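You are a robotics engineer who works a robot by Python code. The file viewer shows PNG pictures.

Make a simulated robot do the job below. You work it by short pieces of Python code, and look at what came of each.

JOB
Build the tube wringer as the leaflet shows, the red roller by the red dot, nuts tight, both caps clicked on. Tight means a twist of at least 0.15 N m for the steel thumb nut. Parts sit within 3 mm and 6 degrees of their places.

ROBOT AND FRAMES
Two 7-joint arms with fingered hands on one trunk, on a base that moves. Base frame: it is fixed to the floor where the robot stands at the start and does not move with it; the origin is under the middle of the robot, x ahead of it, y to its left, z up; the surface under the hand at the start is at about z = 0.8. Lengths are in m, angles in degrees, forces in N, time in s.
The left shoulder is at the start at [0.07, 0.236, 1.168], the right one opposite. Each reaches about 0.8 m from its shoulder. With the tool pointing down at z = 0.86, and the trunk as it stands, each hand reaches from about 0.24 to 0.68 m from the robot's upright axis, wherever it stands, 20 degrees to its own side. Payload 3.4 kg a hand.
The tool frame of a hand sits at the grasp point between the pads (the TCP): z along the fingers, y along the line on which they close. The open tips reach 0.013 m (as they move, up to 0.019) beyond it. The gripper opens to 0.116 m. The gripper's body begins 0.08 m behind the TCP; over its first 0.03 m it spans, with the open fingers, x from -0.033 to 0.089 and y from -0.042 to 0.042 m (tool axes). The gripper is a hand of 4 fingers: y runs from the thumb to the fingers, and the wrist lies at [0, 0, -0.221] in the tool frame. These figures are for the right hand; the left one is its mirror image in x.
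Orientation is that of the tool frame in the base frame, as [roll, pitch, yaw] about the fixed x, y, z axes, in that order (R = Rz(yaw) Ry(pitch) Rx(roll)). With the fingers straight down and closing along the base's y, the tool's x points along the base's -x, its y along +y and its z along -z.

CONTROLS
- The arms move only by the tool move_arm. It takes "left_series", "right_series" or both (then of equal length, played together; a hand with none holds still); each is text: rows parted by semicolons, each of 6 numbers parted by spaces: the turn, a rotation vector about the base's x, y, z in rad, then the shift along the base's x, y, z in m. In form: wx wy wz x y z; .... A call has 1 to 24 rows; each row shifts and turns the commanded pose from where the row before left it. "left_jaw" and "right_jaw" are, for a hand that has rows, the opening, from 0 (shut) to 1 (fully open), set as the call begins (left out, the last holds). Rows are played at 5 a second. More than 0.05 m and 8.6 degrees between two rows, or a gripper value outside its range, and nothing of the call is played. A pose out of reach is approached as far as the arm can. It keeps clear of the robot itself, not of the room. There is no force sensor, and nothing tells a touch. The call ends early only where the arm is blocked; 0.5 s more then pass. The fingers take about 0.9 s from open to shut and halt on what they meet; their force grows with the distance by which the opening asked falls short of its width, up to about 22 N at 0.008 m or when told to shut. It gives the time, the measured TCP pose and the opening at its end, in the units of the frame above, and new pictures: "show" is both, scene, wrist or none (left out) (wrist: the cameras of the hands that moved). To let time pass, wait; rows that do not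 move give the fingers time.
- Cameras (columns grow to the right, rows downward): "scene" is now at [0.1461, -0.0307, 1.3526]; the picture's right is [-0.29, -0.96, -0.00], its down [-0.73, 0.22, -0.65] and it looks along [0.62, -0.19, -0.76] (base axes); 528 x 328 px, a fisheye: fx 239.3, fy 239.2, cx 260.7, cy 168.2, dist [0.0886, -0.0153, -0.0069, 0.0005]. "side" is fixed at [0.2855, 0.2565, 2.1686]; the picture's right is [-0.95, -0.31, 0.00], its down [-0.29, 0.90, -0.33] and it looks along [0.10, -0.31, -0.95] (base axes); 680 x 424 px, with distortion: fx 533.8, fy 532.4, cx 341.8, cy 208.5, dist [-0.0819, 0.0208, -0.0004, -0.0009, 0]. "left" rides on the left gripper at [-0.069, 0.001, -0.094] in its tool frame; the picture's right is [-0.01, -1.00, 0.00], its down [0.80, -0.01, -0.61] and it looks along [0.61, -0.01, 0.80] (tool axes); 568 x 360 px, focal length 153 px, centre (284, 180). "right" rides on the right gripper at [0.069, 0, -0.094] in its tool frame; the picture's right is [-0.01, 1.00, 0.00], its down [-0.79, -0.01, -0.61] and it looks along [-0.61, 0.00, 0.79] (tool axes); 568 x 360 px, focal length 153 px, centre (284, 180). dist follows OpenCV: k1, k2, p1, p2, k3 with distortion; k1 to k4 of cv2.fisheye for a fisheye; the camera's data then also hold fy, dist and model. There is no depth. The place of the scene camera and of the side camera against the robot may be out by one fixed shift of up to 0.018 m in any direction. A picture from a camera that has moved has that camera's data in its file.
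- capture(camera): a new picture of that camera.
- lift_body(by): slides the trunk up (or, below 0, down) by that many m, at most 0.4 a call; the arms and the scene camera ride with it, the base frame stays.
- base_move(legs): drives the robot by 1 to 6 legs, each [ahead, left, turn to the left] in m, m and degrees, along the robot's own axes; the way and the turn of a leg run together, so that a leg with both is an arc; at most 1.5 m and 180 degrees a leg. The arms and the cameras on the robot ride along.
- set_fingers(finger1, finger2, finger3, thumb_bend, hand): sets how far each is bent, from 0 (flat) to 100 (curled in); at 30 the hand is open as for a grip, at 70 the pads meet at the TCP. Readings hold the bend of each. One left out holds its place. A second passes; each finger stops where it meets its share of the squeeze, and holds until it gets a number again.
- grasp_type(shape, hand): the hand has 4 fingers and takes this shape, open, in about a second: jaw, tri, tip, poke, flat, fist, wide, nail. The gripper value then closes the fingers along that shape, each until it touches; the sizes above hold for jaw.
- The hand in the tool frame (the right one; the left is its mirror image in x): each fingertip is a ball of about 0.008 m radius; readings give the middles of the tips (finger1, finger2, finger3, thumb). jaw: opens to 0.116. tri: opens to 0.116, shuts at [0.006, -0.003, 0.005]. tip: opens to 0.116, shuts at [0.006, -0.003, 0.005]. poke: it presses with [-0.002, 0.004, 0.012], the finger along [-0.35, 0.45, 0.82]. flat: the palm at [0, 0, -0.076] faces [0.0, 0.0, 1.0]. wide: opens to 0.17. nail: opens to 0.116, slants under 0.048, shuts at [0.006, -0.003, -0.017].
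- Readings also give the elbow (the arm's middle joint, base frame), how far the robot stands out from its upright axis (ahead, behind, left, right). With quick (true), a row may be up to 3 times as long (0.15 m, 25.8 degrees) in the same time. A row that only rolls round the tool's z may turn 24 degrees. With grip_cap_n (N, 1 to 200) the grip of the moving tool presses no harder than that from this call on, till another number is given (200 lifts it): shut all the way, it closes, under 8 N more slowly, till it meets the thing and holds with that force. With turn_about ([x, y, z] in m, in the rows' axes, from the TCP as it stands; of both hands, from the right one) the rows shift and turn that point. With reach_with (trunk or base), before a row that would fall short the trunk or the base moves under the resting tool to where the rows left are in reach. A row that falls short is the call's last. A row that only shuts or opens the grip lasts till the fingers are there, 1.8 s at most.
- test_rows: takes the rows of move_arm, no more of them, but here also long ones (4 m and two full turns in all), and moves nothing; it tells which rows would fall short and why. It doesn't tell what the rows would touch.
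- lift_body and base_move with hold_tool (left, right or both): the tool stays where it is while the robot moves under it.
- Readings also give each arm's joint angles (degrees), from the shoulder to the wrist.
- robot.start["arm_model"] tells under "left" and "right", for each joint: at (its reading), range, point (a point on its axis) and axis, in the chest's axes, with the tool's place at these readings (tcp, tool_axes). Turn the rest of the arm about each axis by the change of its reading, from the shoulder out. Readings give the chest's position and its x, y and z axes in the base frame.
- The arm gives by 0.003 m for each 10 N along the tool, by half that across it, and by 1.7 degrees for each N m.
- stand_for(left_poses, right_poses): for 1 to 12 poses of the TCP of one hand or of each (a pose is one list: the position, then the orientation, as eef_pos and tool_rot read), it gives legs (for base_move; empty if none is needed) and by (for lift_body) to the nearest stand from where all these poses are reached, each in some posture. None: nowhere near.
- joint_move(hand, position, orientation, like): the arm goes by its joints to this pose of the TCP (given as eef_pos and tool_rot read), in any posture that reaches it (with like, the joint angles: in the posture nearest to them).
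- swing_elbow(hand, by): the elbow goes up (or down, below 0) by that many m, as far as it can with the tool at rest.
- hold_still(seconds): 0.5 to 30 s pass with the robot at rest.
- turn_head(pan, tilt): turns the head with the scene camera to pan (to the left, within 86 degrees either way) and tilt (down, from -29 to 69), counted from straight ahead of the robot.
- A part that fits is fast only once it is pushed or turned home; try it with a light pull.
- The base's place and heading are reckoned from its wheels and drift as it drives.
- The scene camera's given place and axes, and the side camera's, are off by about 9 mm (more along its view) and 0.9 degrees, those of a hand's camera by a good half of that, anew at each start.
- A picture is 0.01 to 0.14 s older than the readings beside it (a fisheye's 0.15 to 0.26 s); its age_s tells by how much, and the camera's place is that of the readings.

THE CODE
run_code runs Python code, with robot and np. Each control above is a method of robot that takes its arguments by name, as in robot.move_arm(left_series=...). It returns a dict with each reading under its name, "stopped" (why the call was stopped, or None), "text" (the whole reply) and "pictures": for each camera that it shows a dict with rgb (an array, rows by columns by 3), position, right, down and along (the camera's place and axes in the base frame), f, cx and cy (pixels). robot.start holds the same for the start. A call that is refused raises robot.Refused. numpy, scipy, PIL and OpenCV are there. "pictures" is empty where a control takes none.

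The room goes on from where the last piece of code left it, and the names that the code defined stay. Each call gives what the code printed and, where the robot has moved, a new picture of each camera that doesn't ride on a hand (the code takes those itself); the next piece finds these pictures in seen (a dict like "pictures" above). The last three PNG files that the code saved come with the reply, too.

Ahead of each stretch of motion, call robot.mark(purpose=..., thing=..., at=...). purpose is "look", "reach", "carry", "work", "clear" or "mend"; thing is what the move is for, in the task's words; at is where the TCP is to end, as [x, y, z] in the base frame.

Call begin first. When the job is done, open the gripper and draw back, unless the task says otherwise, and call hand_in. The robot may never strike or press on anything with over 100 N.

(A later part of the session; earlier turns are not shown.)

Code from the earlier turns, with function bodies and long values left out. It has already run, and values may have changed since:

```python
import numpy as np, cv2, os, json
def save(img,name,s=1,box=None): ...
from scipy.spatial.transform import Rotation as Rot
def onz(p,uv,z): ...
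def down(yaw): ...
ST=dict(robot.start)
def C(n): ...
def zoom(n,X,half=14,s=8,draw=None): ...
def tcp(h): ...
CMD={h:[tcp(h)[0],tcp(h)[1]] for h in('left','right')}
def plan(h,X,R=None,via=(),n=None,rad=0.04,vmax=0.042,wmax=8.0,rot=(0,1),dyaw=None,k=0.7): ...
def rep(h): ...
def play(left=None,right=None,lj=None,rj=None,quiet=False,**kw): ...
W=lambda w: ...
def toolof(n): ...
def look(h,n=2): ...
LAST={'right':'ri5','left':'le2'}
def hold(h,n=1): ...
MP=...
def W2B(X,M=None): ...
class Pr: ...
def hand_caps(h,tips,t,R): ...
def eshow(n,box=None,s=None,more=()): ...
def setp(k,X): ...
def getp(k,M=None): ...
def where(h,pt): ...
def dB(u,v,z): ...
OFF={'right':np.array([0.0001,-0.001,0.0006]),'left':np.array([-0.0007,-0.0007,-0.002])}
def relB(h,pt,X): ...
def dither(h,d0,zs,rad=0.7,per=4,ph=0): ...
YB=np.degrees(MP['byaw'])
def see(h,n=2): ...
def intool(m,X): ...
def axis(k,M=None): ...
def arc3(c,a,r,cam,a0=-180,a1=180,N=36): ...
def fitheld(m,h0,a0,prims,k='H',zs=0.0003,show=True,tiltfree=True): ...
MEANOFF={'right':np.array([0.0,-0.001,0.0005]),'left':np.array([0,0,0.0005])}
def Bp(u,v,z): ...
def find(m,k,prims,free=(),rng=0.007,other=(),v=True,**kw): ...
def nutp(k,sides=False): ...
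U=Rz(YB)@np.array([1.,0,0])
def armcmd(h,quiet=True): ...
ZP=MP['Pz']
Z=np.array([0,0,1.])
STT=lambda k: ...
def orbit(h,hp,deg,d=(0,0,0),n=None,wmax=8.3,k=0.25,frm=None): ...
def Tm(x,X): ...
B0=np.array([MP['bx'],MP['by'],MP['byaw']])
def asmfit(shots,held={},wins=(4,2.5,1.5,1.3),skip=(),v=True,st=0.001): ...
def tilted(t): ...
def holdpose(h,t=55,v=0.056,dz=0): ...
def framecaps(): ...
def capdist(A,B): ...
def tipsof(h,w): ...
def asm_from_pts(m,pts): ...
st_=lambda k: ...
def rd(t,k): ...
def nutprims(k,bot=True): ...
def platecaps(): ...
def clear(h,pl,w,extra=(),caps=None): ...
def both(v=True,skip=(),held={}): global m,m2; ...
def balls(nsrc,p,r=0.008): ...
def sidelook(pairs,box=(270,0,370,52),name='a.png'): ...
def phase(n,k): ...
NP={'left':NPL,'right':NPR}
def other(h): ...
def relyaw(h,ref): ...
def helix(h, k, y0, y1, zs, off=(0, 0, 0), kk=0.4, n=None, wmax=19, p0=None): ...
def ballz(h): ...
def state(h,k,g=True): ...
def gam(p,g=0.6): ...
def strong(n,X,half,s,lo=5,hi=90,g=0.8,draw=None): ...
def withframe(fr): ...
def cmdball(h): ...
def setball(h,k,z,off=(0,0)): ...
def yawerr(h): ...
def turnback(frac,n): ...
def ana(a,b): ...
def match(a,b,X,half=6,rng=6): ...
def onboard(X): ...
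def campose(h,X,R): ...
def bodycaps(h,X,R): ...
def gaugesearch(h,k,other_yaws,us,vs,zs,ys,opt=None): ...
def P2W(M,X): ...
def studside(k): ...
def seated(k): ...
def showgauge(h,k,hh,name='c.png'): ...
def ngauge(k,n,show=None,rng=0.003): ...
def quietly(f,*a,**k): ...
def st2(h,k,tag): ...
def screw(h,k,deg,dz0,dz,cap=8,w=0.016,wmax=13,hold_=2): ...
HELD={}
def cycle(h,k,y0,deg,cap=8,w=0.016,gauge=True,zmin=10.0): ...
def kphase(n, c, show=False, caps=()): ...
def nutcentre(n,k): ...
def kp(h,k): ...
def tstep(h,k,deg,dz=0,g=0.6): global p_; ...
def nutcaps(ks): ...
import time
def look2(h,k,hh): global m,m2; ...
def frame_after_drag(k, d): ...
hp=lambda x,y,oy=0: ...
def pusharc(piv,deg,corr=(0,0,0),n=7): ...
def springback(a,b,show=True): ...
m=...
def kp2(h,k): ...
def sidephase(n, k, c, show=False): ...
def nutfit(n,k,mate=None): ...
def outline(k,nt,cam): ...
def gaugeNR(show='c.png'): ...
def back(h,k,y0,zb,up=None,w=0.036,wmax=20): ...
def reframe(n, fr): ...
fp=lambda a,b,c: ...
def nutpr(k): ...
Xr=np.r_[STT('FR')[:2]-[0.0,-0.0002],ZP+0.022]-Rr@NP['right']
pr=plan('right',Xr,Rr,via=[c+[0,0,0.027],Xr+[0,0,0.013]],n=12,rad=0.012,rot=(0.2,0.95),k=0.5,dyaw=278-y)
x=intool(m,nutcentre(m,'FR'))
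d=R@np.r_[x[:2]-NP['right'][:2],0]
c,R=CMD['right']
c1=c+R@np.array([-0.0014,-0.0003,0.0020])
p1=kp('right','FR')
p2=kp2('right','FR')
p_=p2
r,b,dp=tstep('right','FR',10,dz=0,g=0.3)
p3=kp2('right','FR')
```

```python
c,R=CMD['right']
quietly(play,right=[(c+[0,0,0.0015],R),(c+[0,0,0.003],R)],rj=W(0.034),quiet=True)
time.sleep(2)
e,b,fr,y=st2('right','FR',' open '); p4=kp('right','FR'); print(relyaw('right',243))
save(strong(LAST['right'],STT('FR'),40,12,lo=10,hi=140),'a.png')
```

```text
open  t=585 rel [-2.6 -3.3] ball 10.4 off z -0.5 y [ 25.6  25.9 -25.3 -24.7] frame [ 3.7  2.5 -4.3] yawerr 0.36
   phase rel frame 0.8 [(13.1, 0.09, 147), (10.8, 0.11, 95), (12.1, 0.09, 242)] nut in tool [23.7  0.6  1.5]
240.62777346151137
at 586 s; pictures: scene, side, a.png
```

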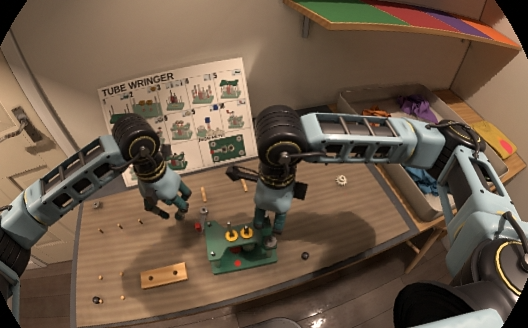

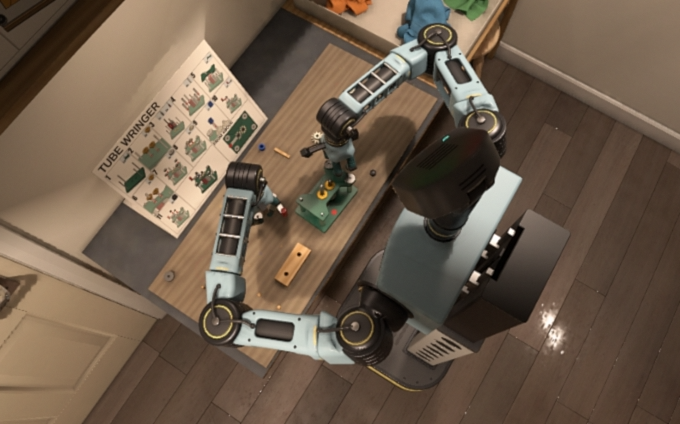

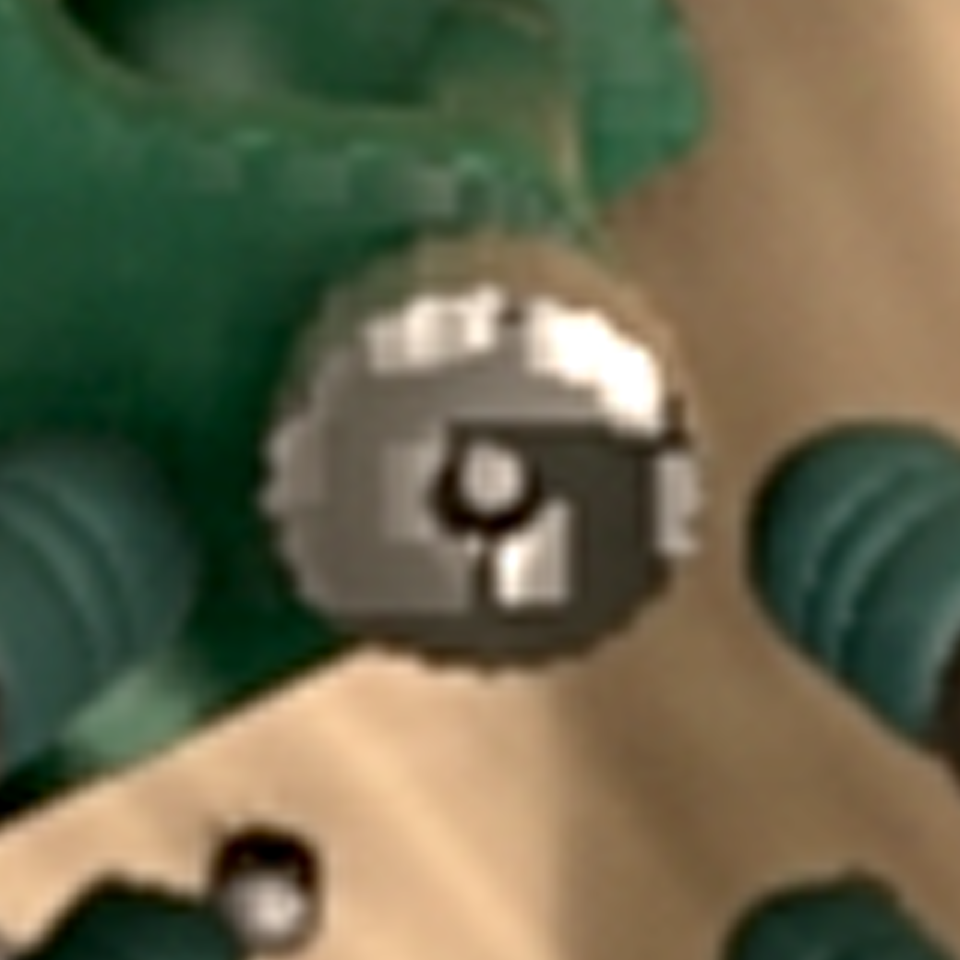

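```python
def centre(h,k,zb=9.8,g=1.0,tag=' centred '):
    n=LAST[h]; x=intool(n,nutcentre(n,k)); c,R=CMD[h]; d=R@np.r_[x[:2]-NP[h][:2],0]; b=(where(h,NP[h])[2]-ZP)*1000
    X=c+g*d+[0,0,(zb-b)/1000]
    quietly(play,**{h:[(c+(X-c)*0.6+[0,0,0.001],R),(X,R)]},quiet=True)
    st2(h,k,tag); return kp(h,k)
p_=centre('right','FR',10.0)
```

```text
centred  t=586 rel [0.7 0.4] ball 11.6 off z 0.2 y [ 25.6  25.9 -25.3 -24.7] frame [ 3.   1.6 -4.7] yawerr 0.27
   phase rel frame 1.4 [(12.8, 0.11, 141), (11.6, 0.14, 85), (12.3, 0.12, 226)] nut in tool [19.3 -0.3  2.7]
at 586 s; pictures: scene, side
```

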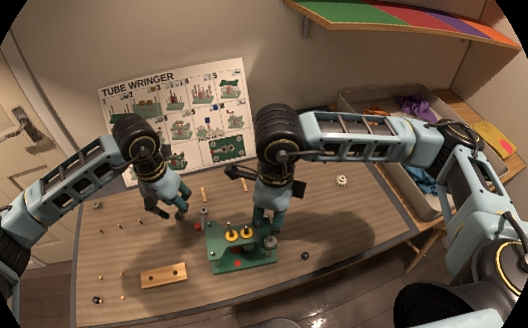

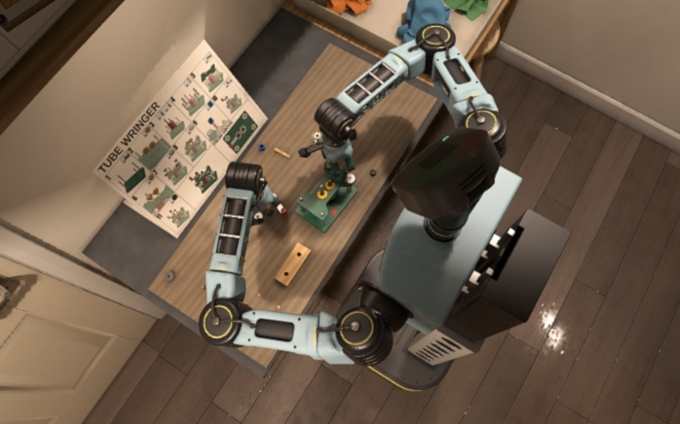

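```python
def snug(h,k,deg=48,n=3,dz0=0.,cap=20,w=0.011,fix=(0,0)):
    c,R=CMD[h]; c1=c+[0,0,dz0/1000]+R@np.r_[fix,0]/1000
    r=quietly(play,**{h:[(c1,R)]*3+orbit(h,NP[h],-deg,(0,0,-0.3),n=n,k=0,frm=(c1,R)),h[0]+'j':W(w)},grip_cap_n=cap,quick=True,quiet=True)
    p0,R0=tcp(h); F=np.array(ST[h+'_fingertips'])*1000; a=look(h,1); c,R=CMD[h]
    print('held: lag deg',np.degrees(Rot.from_matrix(R0@R.T).as_rotvec()).round(2),'off',((p0-c)*1000).round(1),'y',F[:,1].round(1),'z',F[:,2].round(1),r['stopped'])
    if r['stopped']: return a,None
    quietly(play,**{h:[(c,R)]*2,h[0]+'j':W(0.034)},quiet=True)
    b=look(h,6); return a,b
a,b=snug('right','FR',48,dz0=-1.7)
if b:
    springback(a,b); st2('right','FR',' open '); p1=kp('right','FR'); print('moved',(p_-p1+2)%15-2)
    save(np.hstack([strong(a,STT('FR'),30,10,lo=10,hi=140),strong(m,STT('FR'),30,10,lo=10,hi=140)]),'b.png')
```

```text
held: lag deg [0.22 0.18 0.89] off [-2.  -1.9  0.9] y [ 6.2  9.1  0.5 -9.2] z [ 1.6  2.5 -2.2  2.5] None
n 106 inl 38 shift mm [3.06 2.39 0.57] turn deg [ 0.175 -0.109 -0.558] -> twist 0.328 Nm
 open  t=590 rel [-9.7 -2.8] ball 9.6 off z 1.3 y [ 24.8  25.3 -26.1 -25.2] frame [7.6 0.6 0.4] yawerr 0.22
   phase rel frame 0.2 [(1.2, 0.08, 111), (1.3, 0.14, 130), (1.2, 0.11, 241)] nut in tool [29.  -1.7  1.7]
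moved 1.2018444191667932
at 590 s; pictures: scene, side, a.png, b.png
```

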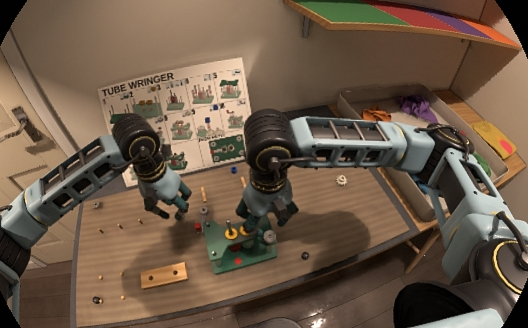

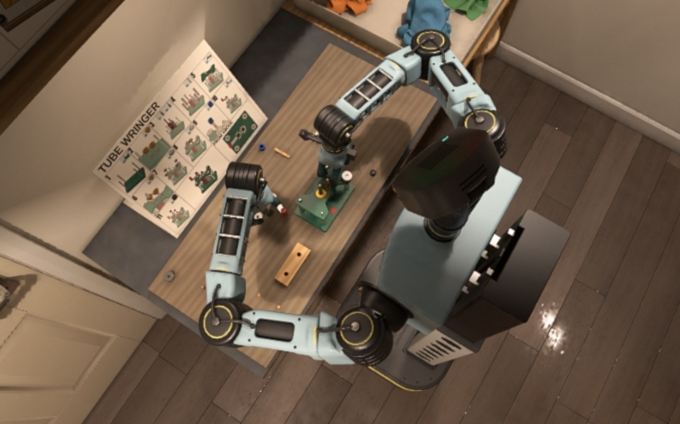

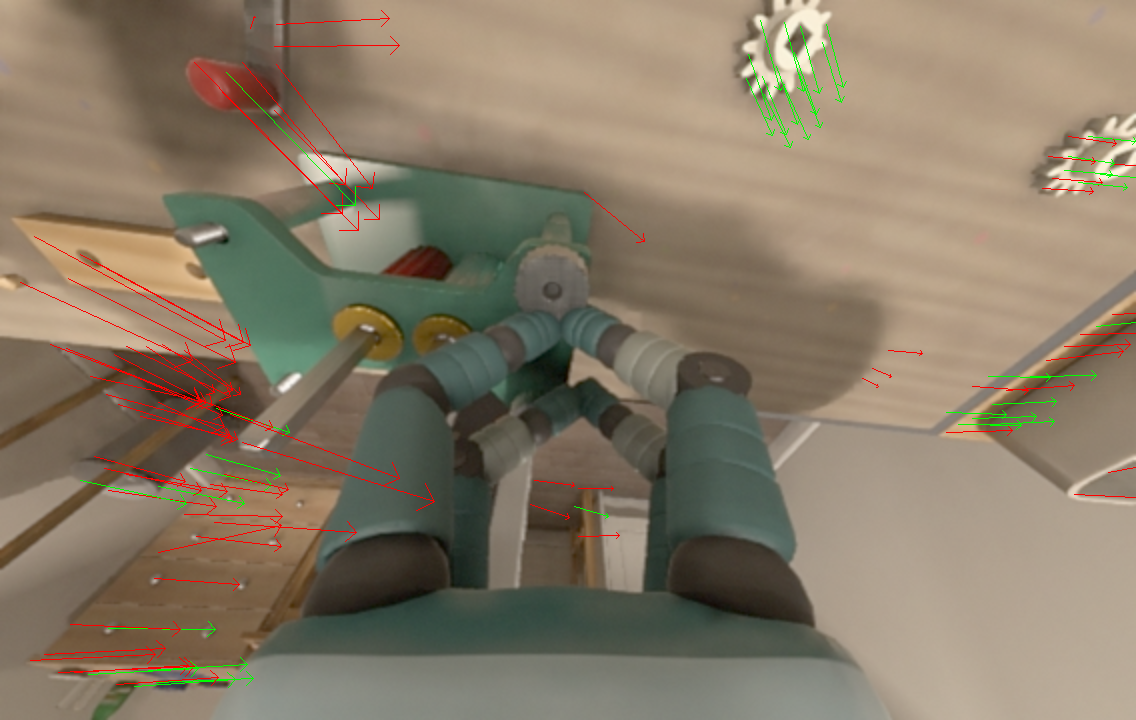

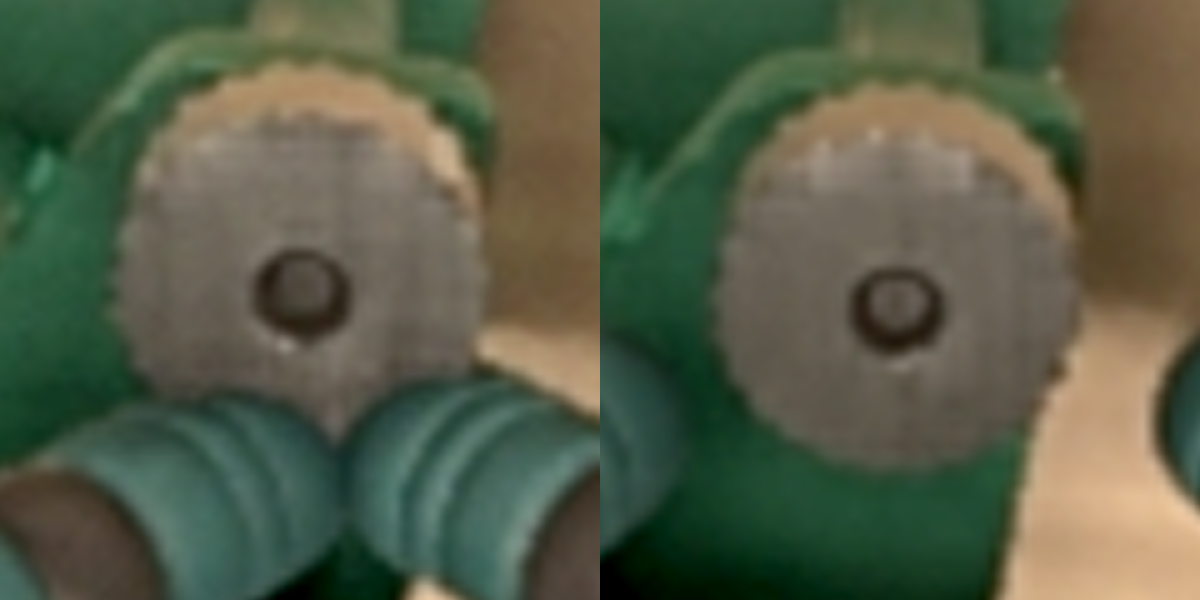

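```python
both(v=True)
print(armcmd('right')-CMD['right'][0], armcmd('left')-CMD['left'][0])
print('gearA',W2B(onboard([0.559,-0.363,0.82])),'crank',W2B(onboard([0.615,-0.158,0.82])),W2B(onboard([0.572,-0.125,0.82])))
t0=time.time()
res=gaugesearch('right','FL',(-63,-115,-165),(0.07,0.11,0.15),(-0.06,-0.10,-0.14),(0.87,0.90),(0,30,60,90,120,150,-30))
for r_ in res[:14]: print(r_)
print(time.time()-t0)
```

```text
bx=484.15(0.75) by=-190.61(0.74) byaw=-14.04(0.12)
le391_ pert [-0.69  0.15 -0.49] [-0.01  0.02  0.01] sd [0.74 0.74 0.3 ] pw:30/0.30 pa:1/0.34 pb:1/0.73 psh:23/0.16 eu1:48/0.10 eu-1:16/0.42 ev-1:24/0.19
ri392_ pert [ 0.69 -0.15  1.64] [-0.05 -0.07 -0.02] sd [0.74 0.74 0.22] pw:23/0.25 pa:3/0.40 pb:36/0.17 psh:25/0.38 topFL:11/0.35 topNL:7/0.57 eu1:57/0.12 ev1:13/0.38
frame: shift [7.7 0.5] turn 0.4
off [-2.9 -2.3 -2.2] [-0.2 -1.   1.2]
[-0.0001 -0.0003  0.0001] [-0.0015 -0.001  -0.0013]
gearA [ 0.1196 -0.1435 -0.0044] crank [ 0.1213  0.069  -0.0044] [ 0.0713  0.0899 -0.0044]
(np.float64(1.5), 0.11, -0.06, 0.9, 30, [0.88, 0.77, 0.27], 26, [479.0, 179.0])
(np.float64(1.41), 0.11, -0.1, 0.9, 30, [0.81, 0.77, 0.27], 31, [504.0, 199.0])
(np.float64(1.32), 0.15, -0.06, 0.9, 60, [0.96, 0.65, 0.23], 43, [458.0, 223.0])
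0.5099320411682129
at 590 s; pictures: scene, side
```

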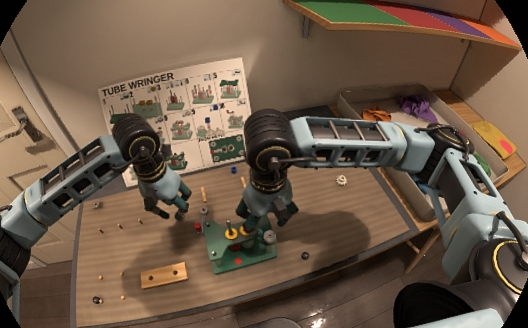

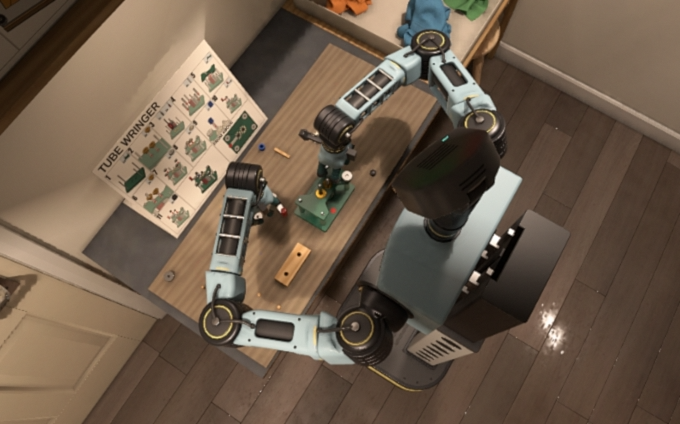

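```python
CMD['left'][0]=armcmd('left')
for k,ys in(('FL',(-63,-115,-165)),('NL',(13,-50,-115))):
    res=gaugesearch('right',k,ys,(0.07,0.095,0.12,0.15),(-0.04,-0.07,-0.10,-0.14),(0.86,0.88,0.90),(130,150,165,180,195,210,225))
    print(k)
    for r_ in res[:12]: print(r_)
```

```text
FL
(np.float64(1.58), 0.095, -0.14, 0.88, 180, [0.92, 0.5, 0.42], 36, [66.0, 257.0])
(np.float64(1.51), 0.12, -0.07, 0.88, 210, [0.73, 0.19, 0.15], 28, [64.0, 221.0])
(np.float64(1.51), 0.12, -0.1, 0.88, 195, [0.85, 0.38, 0.42], 35, [74.0, 245.0])
(np.float64(1.45), 0.07, -0.14, 0.9, 180, [0.92, 0.54, 0.35], 33, [67.0, 221.0])
(np.float64(1.44), 0.15, -0.1, 0.86, 195, [0.73, 0.35, 0.42], 61, [68.0, 286.0])
(np.float64(1.24), 0.15, -0.04, 0.88, 225, [0.62, 0.27, 0.0], 42, [70.0, 223.0])
(np.float64(1.24), 0.15, -0.1, 0.9, 210, [0.73, 0.27, 0.19], 65, [55.0, 210.0])
(np.float64(1.24), 0.15, -0.14, 0.9, 195, [0.85, 0.42, 0.46], 81, [66.0, 237.0])
(np.float64(1.2), 0.12, -0.07, 0.9, 210, [0.77, 0.15, 0.08], 34, [93.0, 201.0])
(np.float64(1.19), 0.12, -0.1, 0.9, 195, [0.85, 0.38, 0.35], 42, [97.0, 225.0])
(np.float64(1.0), 0.15, -0.04, 0.9, 225, [0.65, 0.27, 0.04], 35, [97.0, 203.0])
(np.float64(0.99), 0.15, -0.07, 0.9, 210, [0.69, 0.12, 0.04], 55, [98.0, 221.0])
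NL
(np.float64(1.49), 0.12, -0.04, 0.88, 225, [0.81, 0.65, 0.35], 32, [66.0, 242.0])
(np.float64(1.4), 0.15, -0.04, 0.88, 225, [0.81, 0.65, 0.35], 57, [64.0, 255.0])
(np.float64(1.17), 0.12, -0.04, 0.9, 225, [0.81, 0.69, 0.31], 37, [91.0, 222.0])
(np.float64(1.1), 0.15, -0.1, 0.88, 210, [0.65, 0.81, 0.23], 58, [51.0, 265.0])
(np.float64(1.04), 0.12, -0.1, 0.9, 210, [0.69, 0.85, 0.23], 39, [66.0, 232.0])
(np.float64(0.89), 0.15, -0.1, 0.9, 210, [0.65, 0.85, 0.23], 65, [74.0, 246.0])
at 590 s; pictures: scene, side
```

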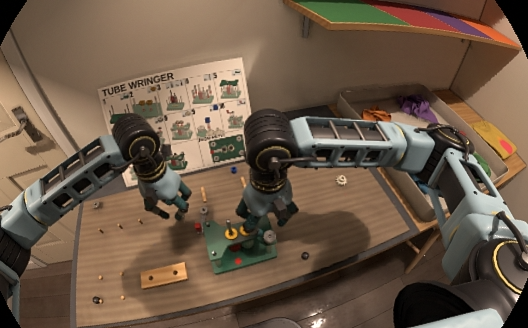

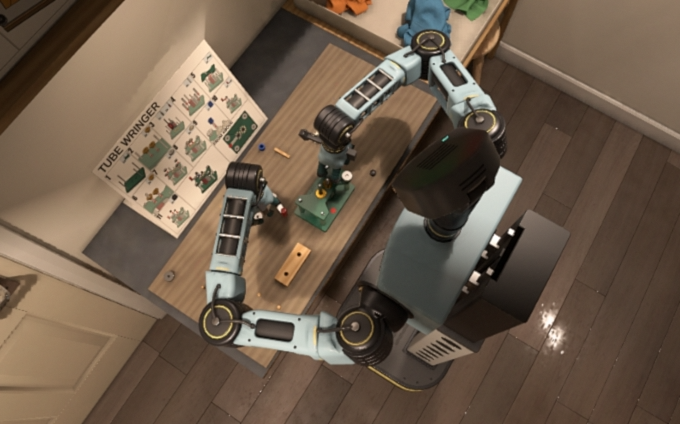

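```python
m2=see('left',6); p=C(m2)
setp('NC',onz(p,np.array([[273.8,123.5]]),0.8213)); MP.update(NCtx=0,NCty=0); x=find(m2,'NC',nutp('NC'),rng=0.004); NCp=getp('NC').copy(); print(NCp)
peg=onz(p,np.array([[228.5,130]]),0.829); hub=onz(p,np.array([[336.5,107.5]]),0.821); print('peg',peg,'hub',hub)
knob=onz(C(m),np.array([[0,0]]),0.84)
obst=[(np.r_[peg[:2],0.809],peg,0.003,0.003),(np.r_[hub[:2],0.812],hub,0.011,0.011),(np.r_[hub[:2],0.813],np.r_[onboard([0.572,-0.125,0])[:2],0.813],0.007,0.007),(np.r_[onboard([0.572,-0.125,0])[:2],0.812],np.r_[onboard([0.572,-0.125,0])[:2],0.845],0.008,0.008)]
for y in(-20,-31.5,-45,-60,-77,-95):
    R=down(y); X=NCp-R@np.array([-0.0187,0,0.0024]); print(y,[clear('left',[(X,R)],0.036,caps=[o])[0] for o in obst],clear('left',[(X,R)],0.036))
save(eshow(m2),'a.png')
```

```text
NCx=637.58(0.09) NCy=-89.62(0.10)
le393_  NC_onr:40/0.18 NC_onb:16/0.26
NC coarse [-1.   0.8] in tool [-18.13   8.07  65.23]
[ 0.6376 -0.0896  0.8213]
peg [ 0.6595 -0.0479  0.829 ] hub [ 0.618 -0.154  0.821]
-20 [4, 17, 12, -2] [40]
-31.5 [4, 19, 17, 3] [41]
-45 [8, 23, 21, 13] [47]
-60 [4, 30, 23, 13] [53]
-77 [-9, 39, 27, 15] [54]
-95 [-1, 48, 33, 23] [61]
at 590 s; pictures: a.png
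```

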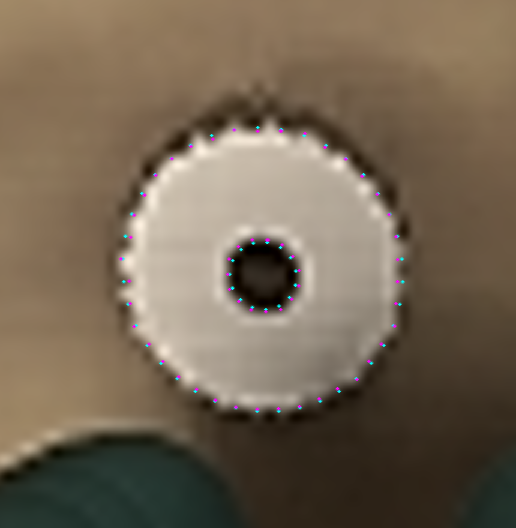

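```python
HN={'left':np.array([-0.0187,0,0.0024]),'right':np.array([0.0187,0,0.0024])}
c,R=CMD['right']; Xg=Bp(0.138,-0.103,0.886); Rg=down(YB+207)
pr=plan('right',Xg,Rg,via=[c+[0,0,0.03],Xg+[0,0,0.052]-0.03*U],n=12,rad=0.025,rot=(0.2,1))
print(clear('right',pr,0.034))
Rl=down(-47); Xl=NCp-Rl@HN['left']+[0,0,0.017]-np.r_[MEANOFF['left'][:2],0]
pl=hold('left',4)+plan('left',Xl,Rl,n=8)
oh=lambda h,P,w:hand_caps(h,tipsof(h,w),*P)+bodycaps(h,*P)
print([round(1000*capdist(oh('left',a,0.035),oh('right',b,0.034))) for a,b in zip(pl,pr)])
robot.mark(purpose='reach',thing='third thumb nut (left hand); the right hand clears the frame',at=(Xl-[0,0,0.017]).tolist())
play(left=pl,right=pr,lj=W(0.035),grip_cap_n=7)
m2=see('left',4); x=find(m2,'NC',nutp('NC'),rng=0.005); print(getp('NC'),(toolof(m2)[0]-CMD['left'][0])*1000)
m=see('right',4); save(np.vstack([C(m2)['rgb'],C(m)['rgb']]),'a.png',2)
```

```text
[5, 13, 18, 19, 16, 17, 28, 39, 45, 47, 48, 48]
[103, 107, 110, 111, 114, 119, 127, 133, 134, 135, 136, 136]
["left joints allow a turn about the tool's z of: [110.0, -250.0]", "right joints allow a turn about the tool's z of: [240.0, -110.0]"]
left t=592.6 [ 0.6259 -0.0765  0.8424] yaw -47.1 err mm [-0.1 -1.   1.7] deg [-0.1  0.4 -0.1] w 0.0348 q [68, 31, -82, 96, -108, 88, -60] chest z 1.1689
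right t=592.6 [ 0.5941 -0.3241  0.8853] yaw -166.8 err mm [ 1.1 -0.1 -0.7] deg [ 0.  -0.2  0.2] w 0.033 q [71, 39, -77, 96, -104, 92, -62] chest z 1.1689
NCx=637.79(0.10) NCy=-89.33(0.09)
le394_  NC_onr:40/0.25 NC_onb:15/0.59
NC coarse [0.4 0.4] in tool [-18.     0.38  20.02]
[ 0.6378 -0.0893  0.8213] [-0.6085 -0.885   0.732 ]
at 593 s; pictures: scene, side, a.png
```

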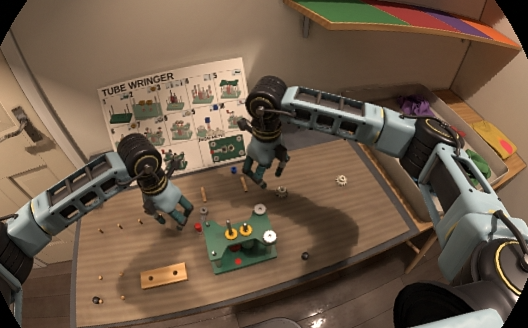

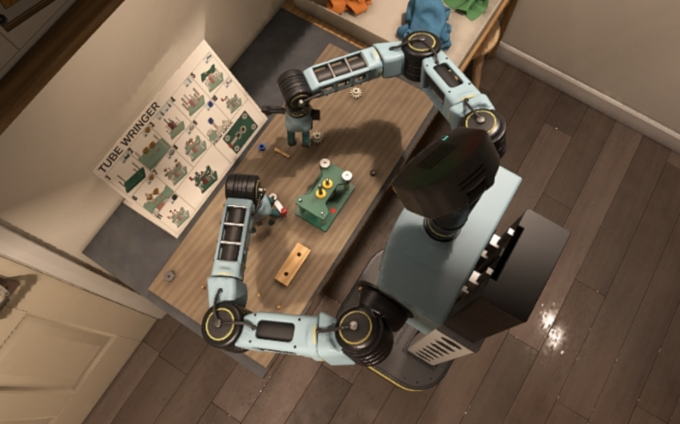

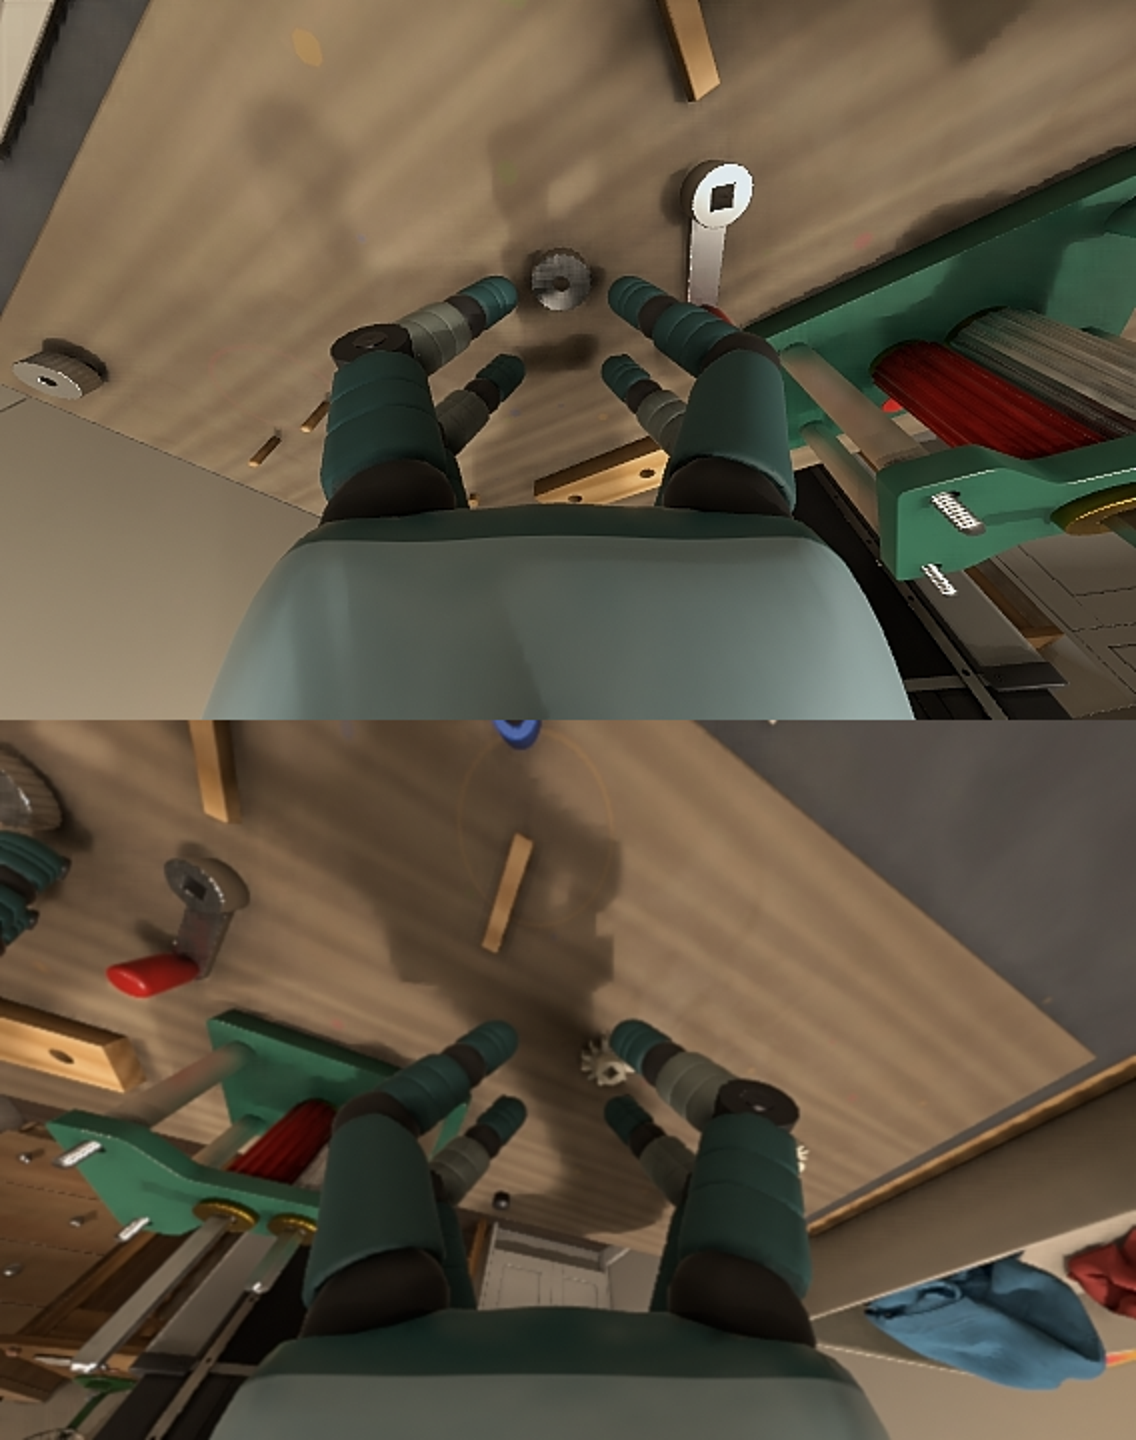

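```python
c,R=CMD['left']; X=c+R@(x-HN['left'])
play(left=plan('left',X,n=4,k=0.6),quiet=True)
m2=see('left',4); x=find(m2,'NC',nutp('NC'),rng=0.004); print(getp('NC'),(toolof(m2)[0]-CMD['left'][0])*1000,toolof(m2)[0]); rep('left')
save(zoom(gam(C(m2)),getp('NC'),60,8),'a.png')
```

```text
["left joints allow a turn about the tool's z of: [110.0, -260.0]"]
NCx=638.25(0.09) NCy=-89.09(0.08)
le396_  NC_onr:38/0.20 NC_onb:16/0.60
NC coarse [0.2 0.2] in tool [-18.48   0.12   1.74]
[ 0.6382 -0.0891  0.8213] [-0.2361 -0.8605  0.0508] [ 0.6256 -0.0756  0.8231]
left t=593.9 [ 0.626  -0.075   0.8236] yaw -46.9 err mm [ 0.2 -0.2  0.5] deg [0.  0.4 0.1] w 0.0348 q [67, 31, -83, 95, -110, 86, -60] chest z 1.1689
at 594 s; pictures: scene, side, a.png
```

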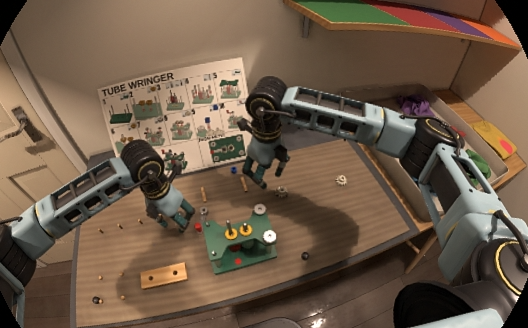

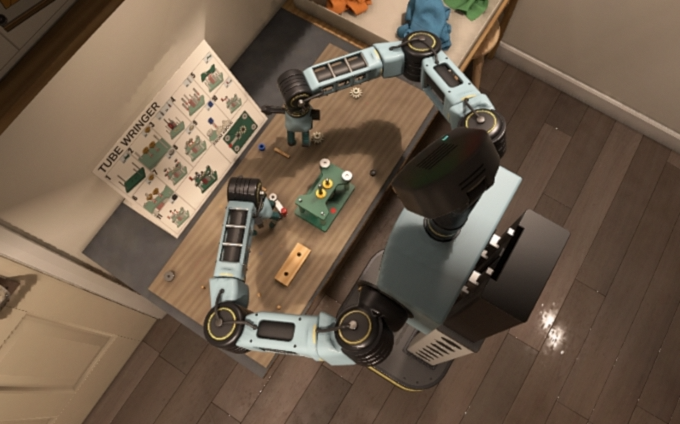

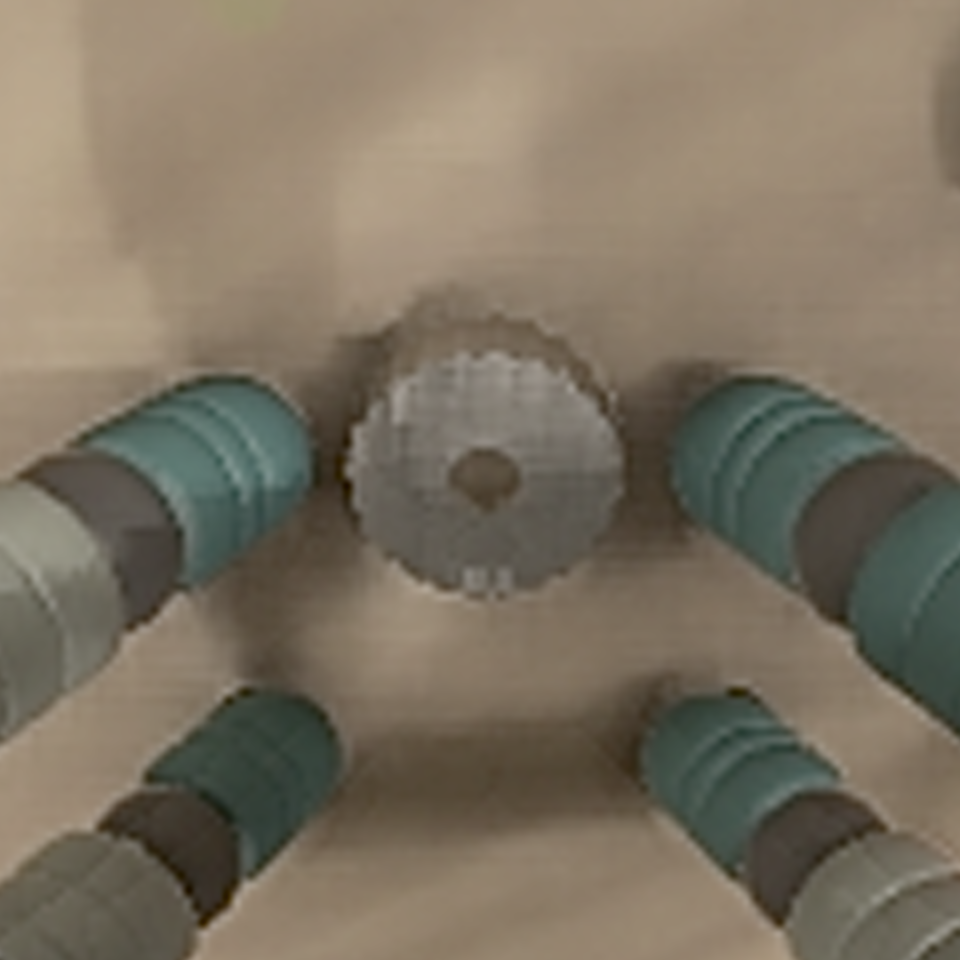

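```python
c,R=CMD['left']
quietly(play,left=[(c+[0,0,0.0004],R)]*2,lj=W(0.018),grip_cap_n=7,quiet=True)
print(np.round(np.array(ST['left_fingertips'])*1000,1).tolist(),ST['time'])
robot.mark(purpose='carry',thing='third thumb nut to the far left stud',at=(STT('FL')+[0,0,0.008]).tolist())
quietly(play,left=plan('left',c+[0,0,0.03],n=4,k=0.8),quiet=True)
m2=see('left',2); print(np.round(np.array(ST['left_fingertips'])*1000,1).tolist(),ST['time'])
hL,aL=fitheld(m2,np.array([-0.0187,0,0.002]),np.array([0,0,-1.]),nutp('H')+[Pr('nbot',lambda M,c:arc3(getp('H',M)-axis('H',M)*0.009,axis('H',M),0.0127,c,125,235,20),own=True)],zs=0.0008)
save(eshow(m2),'a.png')
```

```text
[[-18.5, 19.4, 4.4], [19.0, 7.4, 1.2], [19.3, -9.6, 0.7], [-18.8, -18.4, 4.3]] 595.3
[[-19.6, 19.7, 4.6], [19.0, 7.4, 1.2], [19.3, -9.6, 0.7], [-18.8, -18.4, 4.3]] 596.8
Hx=637.97(0.14) Hy=-89.23(0.17) Hz=849.17(0.42) Htx=0.02(0.95) Hty=-0.25(1.04)
le397_  H_onr:32/0.17 H_onb:15/0.63 nbot:19/0.17
in tool [-18.32  -0.01   2.53] tilt uv [ 0.1 -0.2]
at 597 s; pictures: scene, side, a.png
```

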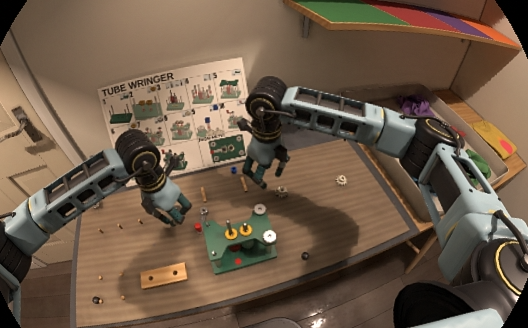

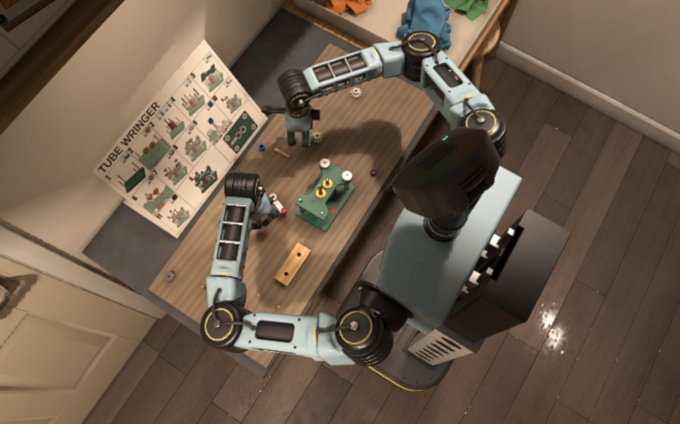

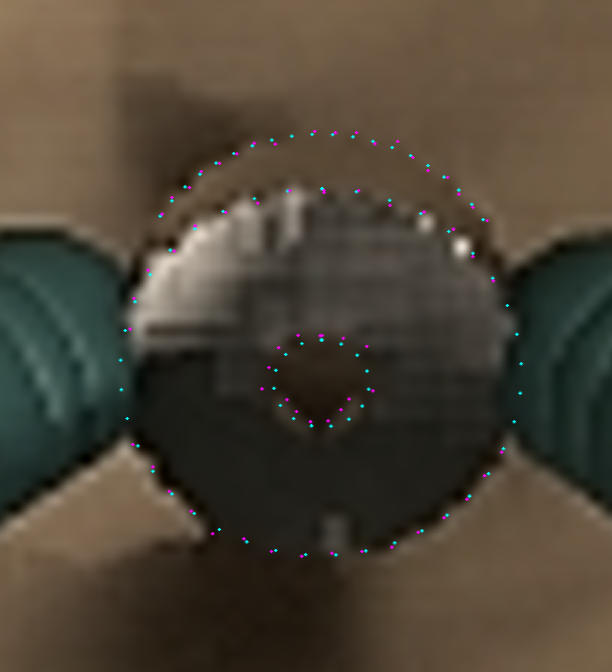

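```python
k='FL'; HELD.clear()
Rl=down(YB-63); T=np.r_[STT(k)[:2],ZP+0.0265]; Xl=T-Rl@hL-np.array([-0.0005,-0.0007,0.0008]); c,R=CMD['left']
pl=plan('left',Xl,Rl,via=[np.r_[c[:2]+0.12*(Xl-c)[:2],Xl[2]+0.012],Xl+[0,0,0.012]],n=11,rad=0.035,rot=(0.1,0.9))
print(clear('left',pl,0.02))
quietly(play,left=pl,quiet=True)
def hover(h,k,hh,fit=True):
    quietly(look2,h,k,hh); n=LAST[h]
    pr=nutp('H')+[Pr('nbot',lambda M,c:arc3(getp('H',M)-axis('H',M)*0.009,axis('H',M),0.0127,c,125,235,20),own=True)]
    h1,a1=fitheld(n,hh,np.array([0,0,-1.]),pr,zs=0.0004,show=False)
    e=relB(h,h1,STT(k)); top=(where(h,h1)[2]-ZP)*1000
    print('t=%.1f'%ST['time'],'nut rel stud',e[:2].round(2),'top %.1f'%top,'off',(OFF[h]*1000).round(1),'y',(np.array(ST[h+'_fingertips'])[:,1]*1000).round(1),'frame %.1f'%np.degrees(MP['byaw']-B0[2]))
    o=LAST[other(h)]; H=where(h,h1)
    save(np.hstack([zoom(gam(C(n)),STT(k)+[0,0,0.005],36,9,draw=[(np.array([STT(k),H-[0,0,0.0125]]),(255,0,0))]),zoom(gam(C(o)),STT(k)+[0,0,0.005],36,9,draw=[(np.array([STT(k),H-[0,0,0.0125]]),(255,0,0)),(arc3(H-[0,0,0.009],Z,0.0128,C(o)['position']),(0,255,255))])]),'a.png')
    return h1,e,top
hL,e,top=hover('left',k,hL)
```

```text
[48, 50, 56, 64, 63, 49, 32, 17, 13, 13, 9]
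in tool [-18.21  -0.51   2.45] tilt uv [-1. -1.]
t=599.5 nut rel stud [-0.83 -0.92] top 27.1 off [ 0.4 -1.4  1.4] y [ 17.5   7.4  -9.6 -18.4] frame 0.0
at 599 s; pictures: scene, side, a.png
```

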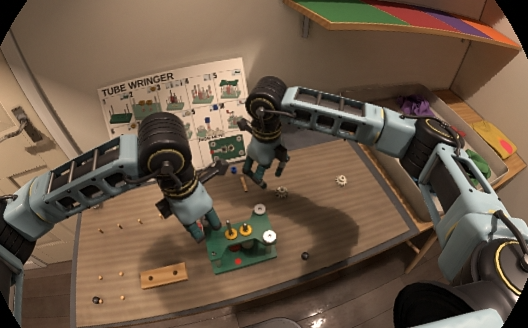

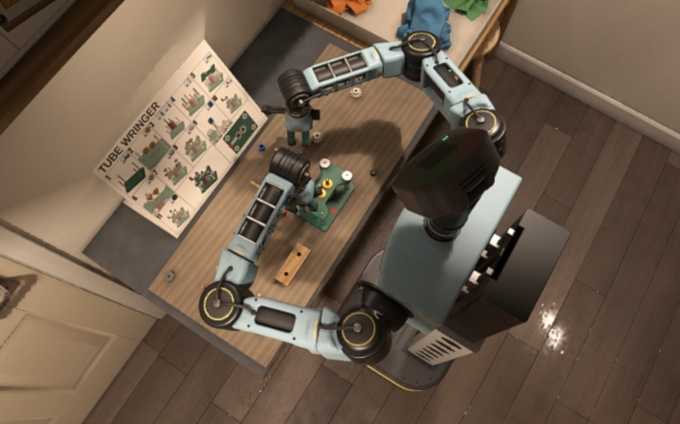

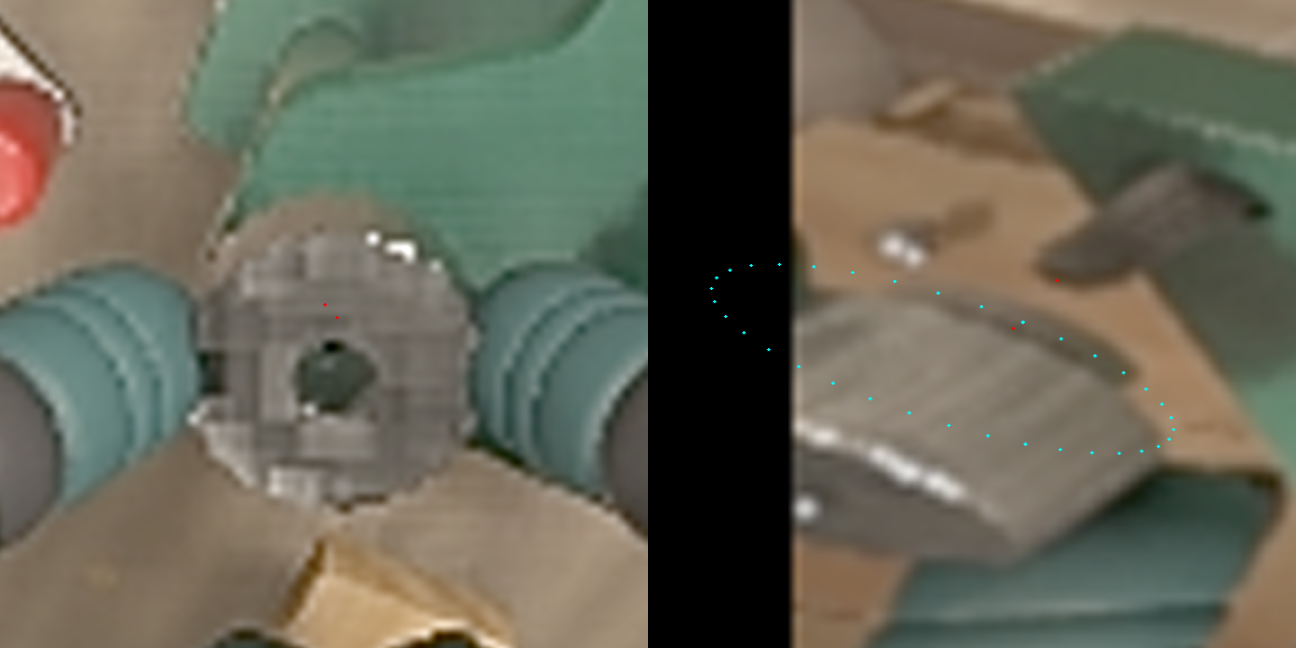

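```python
d0=(-e[0],-e[1])
pl=[(CMD['left'][0]+dB(d0[0],d0[1],-2),CMD['left'][1])]+dither('left',d0,[-4,-5.5,-6.7,-7.7,-8.5,-8.8],rad=0.6)
quietly(play,left=pl,quiet=True)
hL2,e,top=hover('left',k,hL)
```

```text
in tool [-18.47  -0.73   2.26] tilt uv [ 3.8 -7.1]
t=601.1 nut rel stud [ 0.8 -0.8] top 17.9 off [-0.2 -1.9  0.8] y [ 17.5   7.4  -9.6 -18.4] frame -0.1
at 601 s; pictures: scene, side, a.png
```

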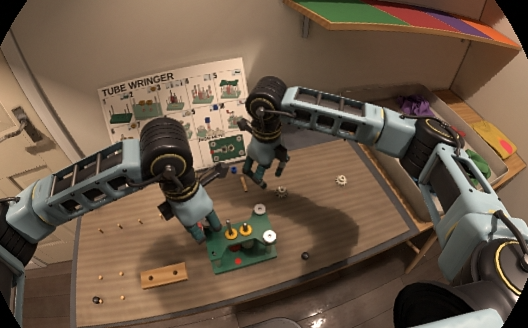

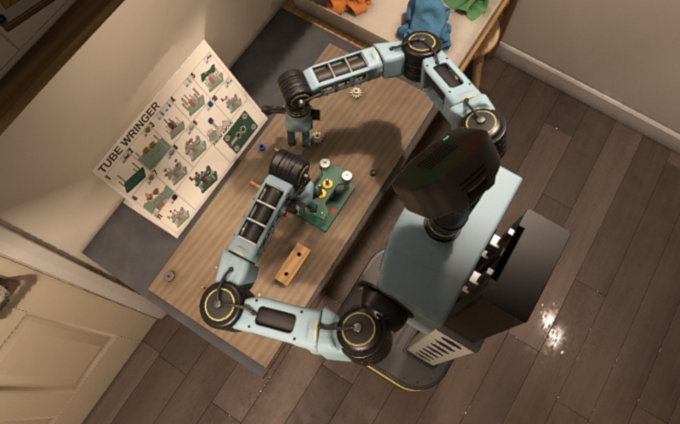

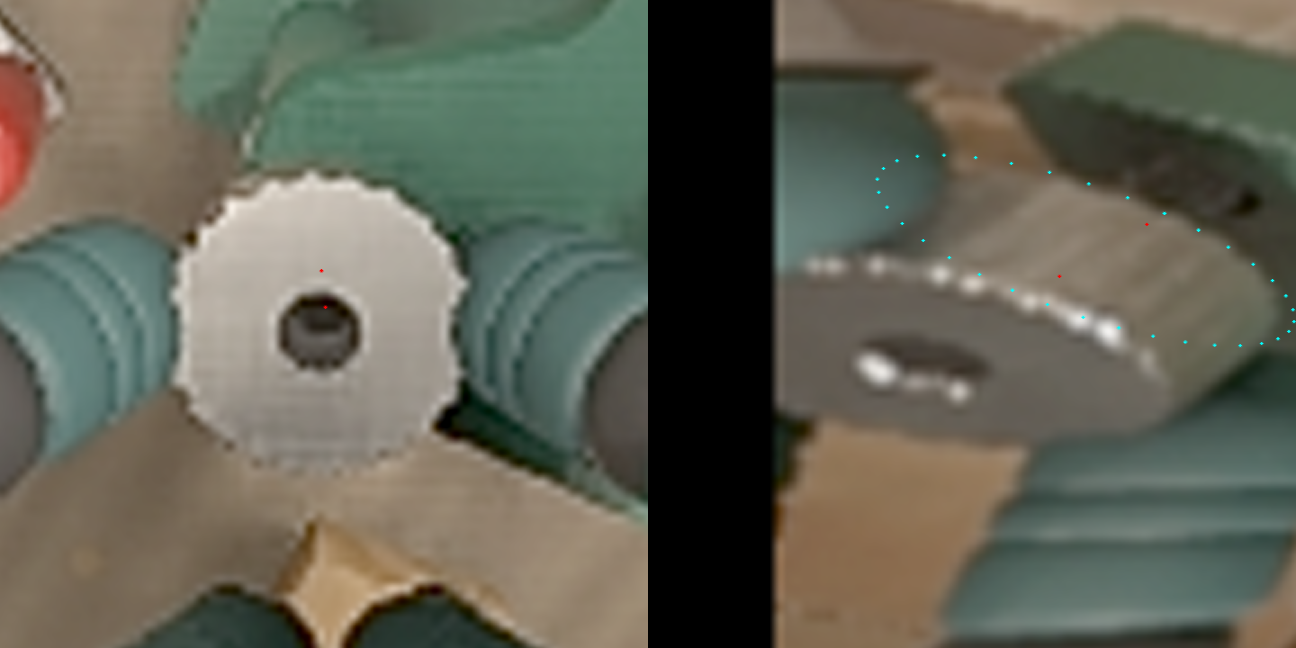

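```python
c,R=CMD['left']
quietly(play,left=[(c+dB(-0.7,1.2,0),R),(c+dB(-0.7,1.2,-0.6),R)],quiet=True)
hL2,e,top=hover('left',k,hL2)
```

```text
in tool [-17.5   -0.66   2.2 ] tilt uv [-0.7 -1.3]
t=602.0 nut rel stud [-0.47  1.02] top 17.9 off [-0.2 -2.2  1.2] y [ 17.5   7.4  -9.6 -17. ] frame -0.0
at 602 s; pictures: scene, side, a.png
```

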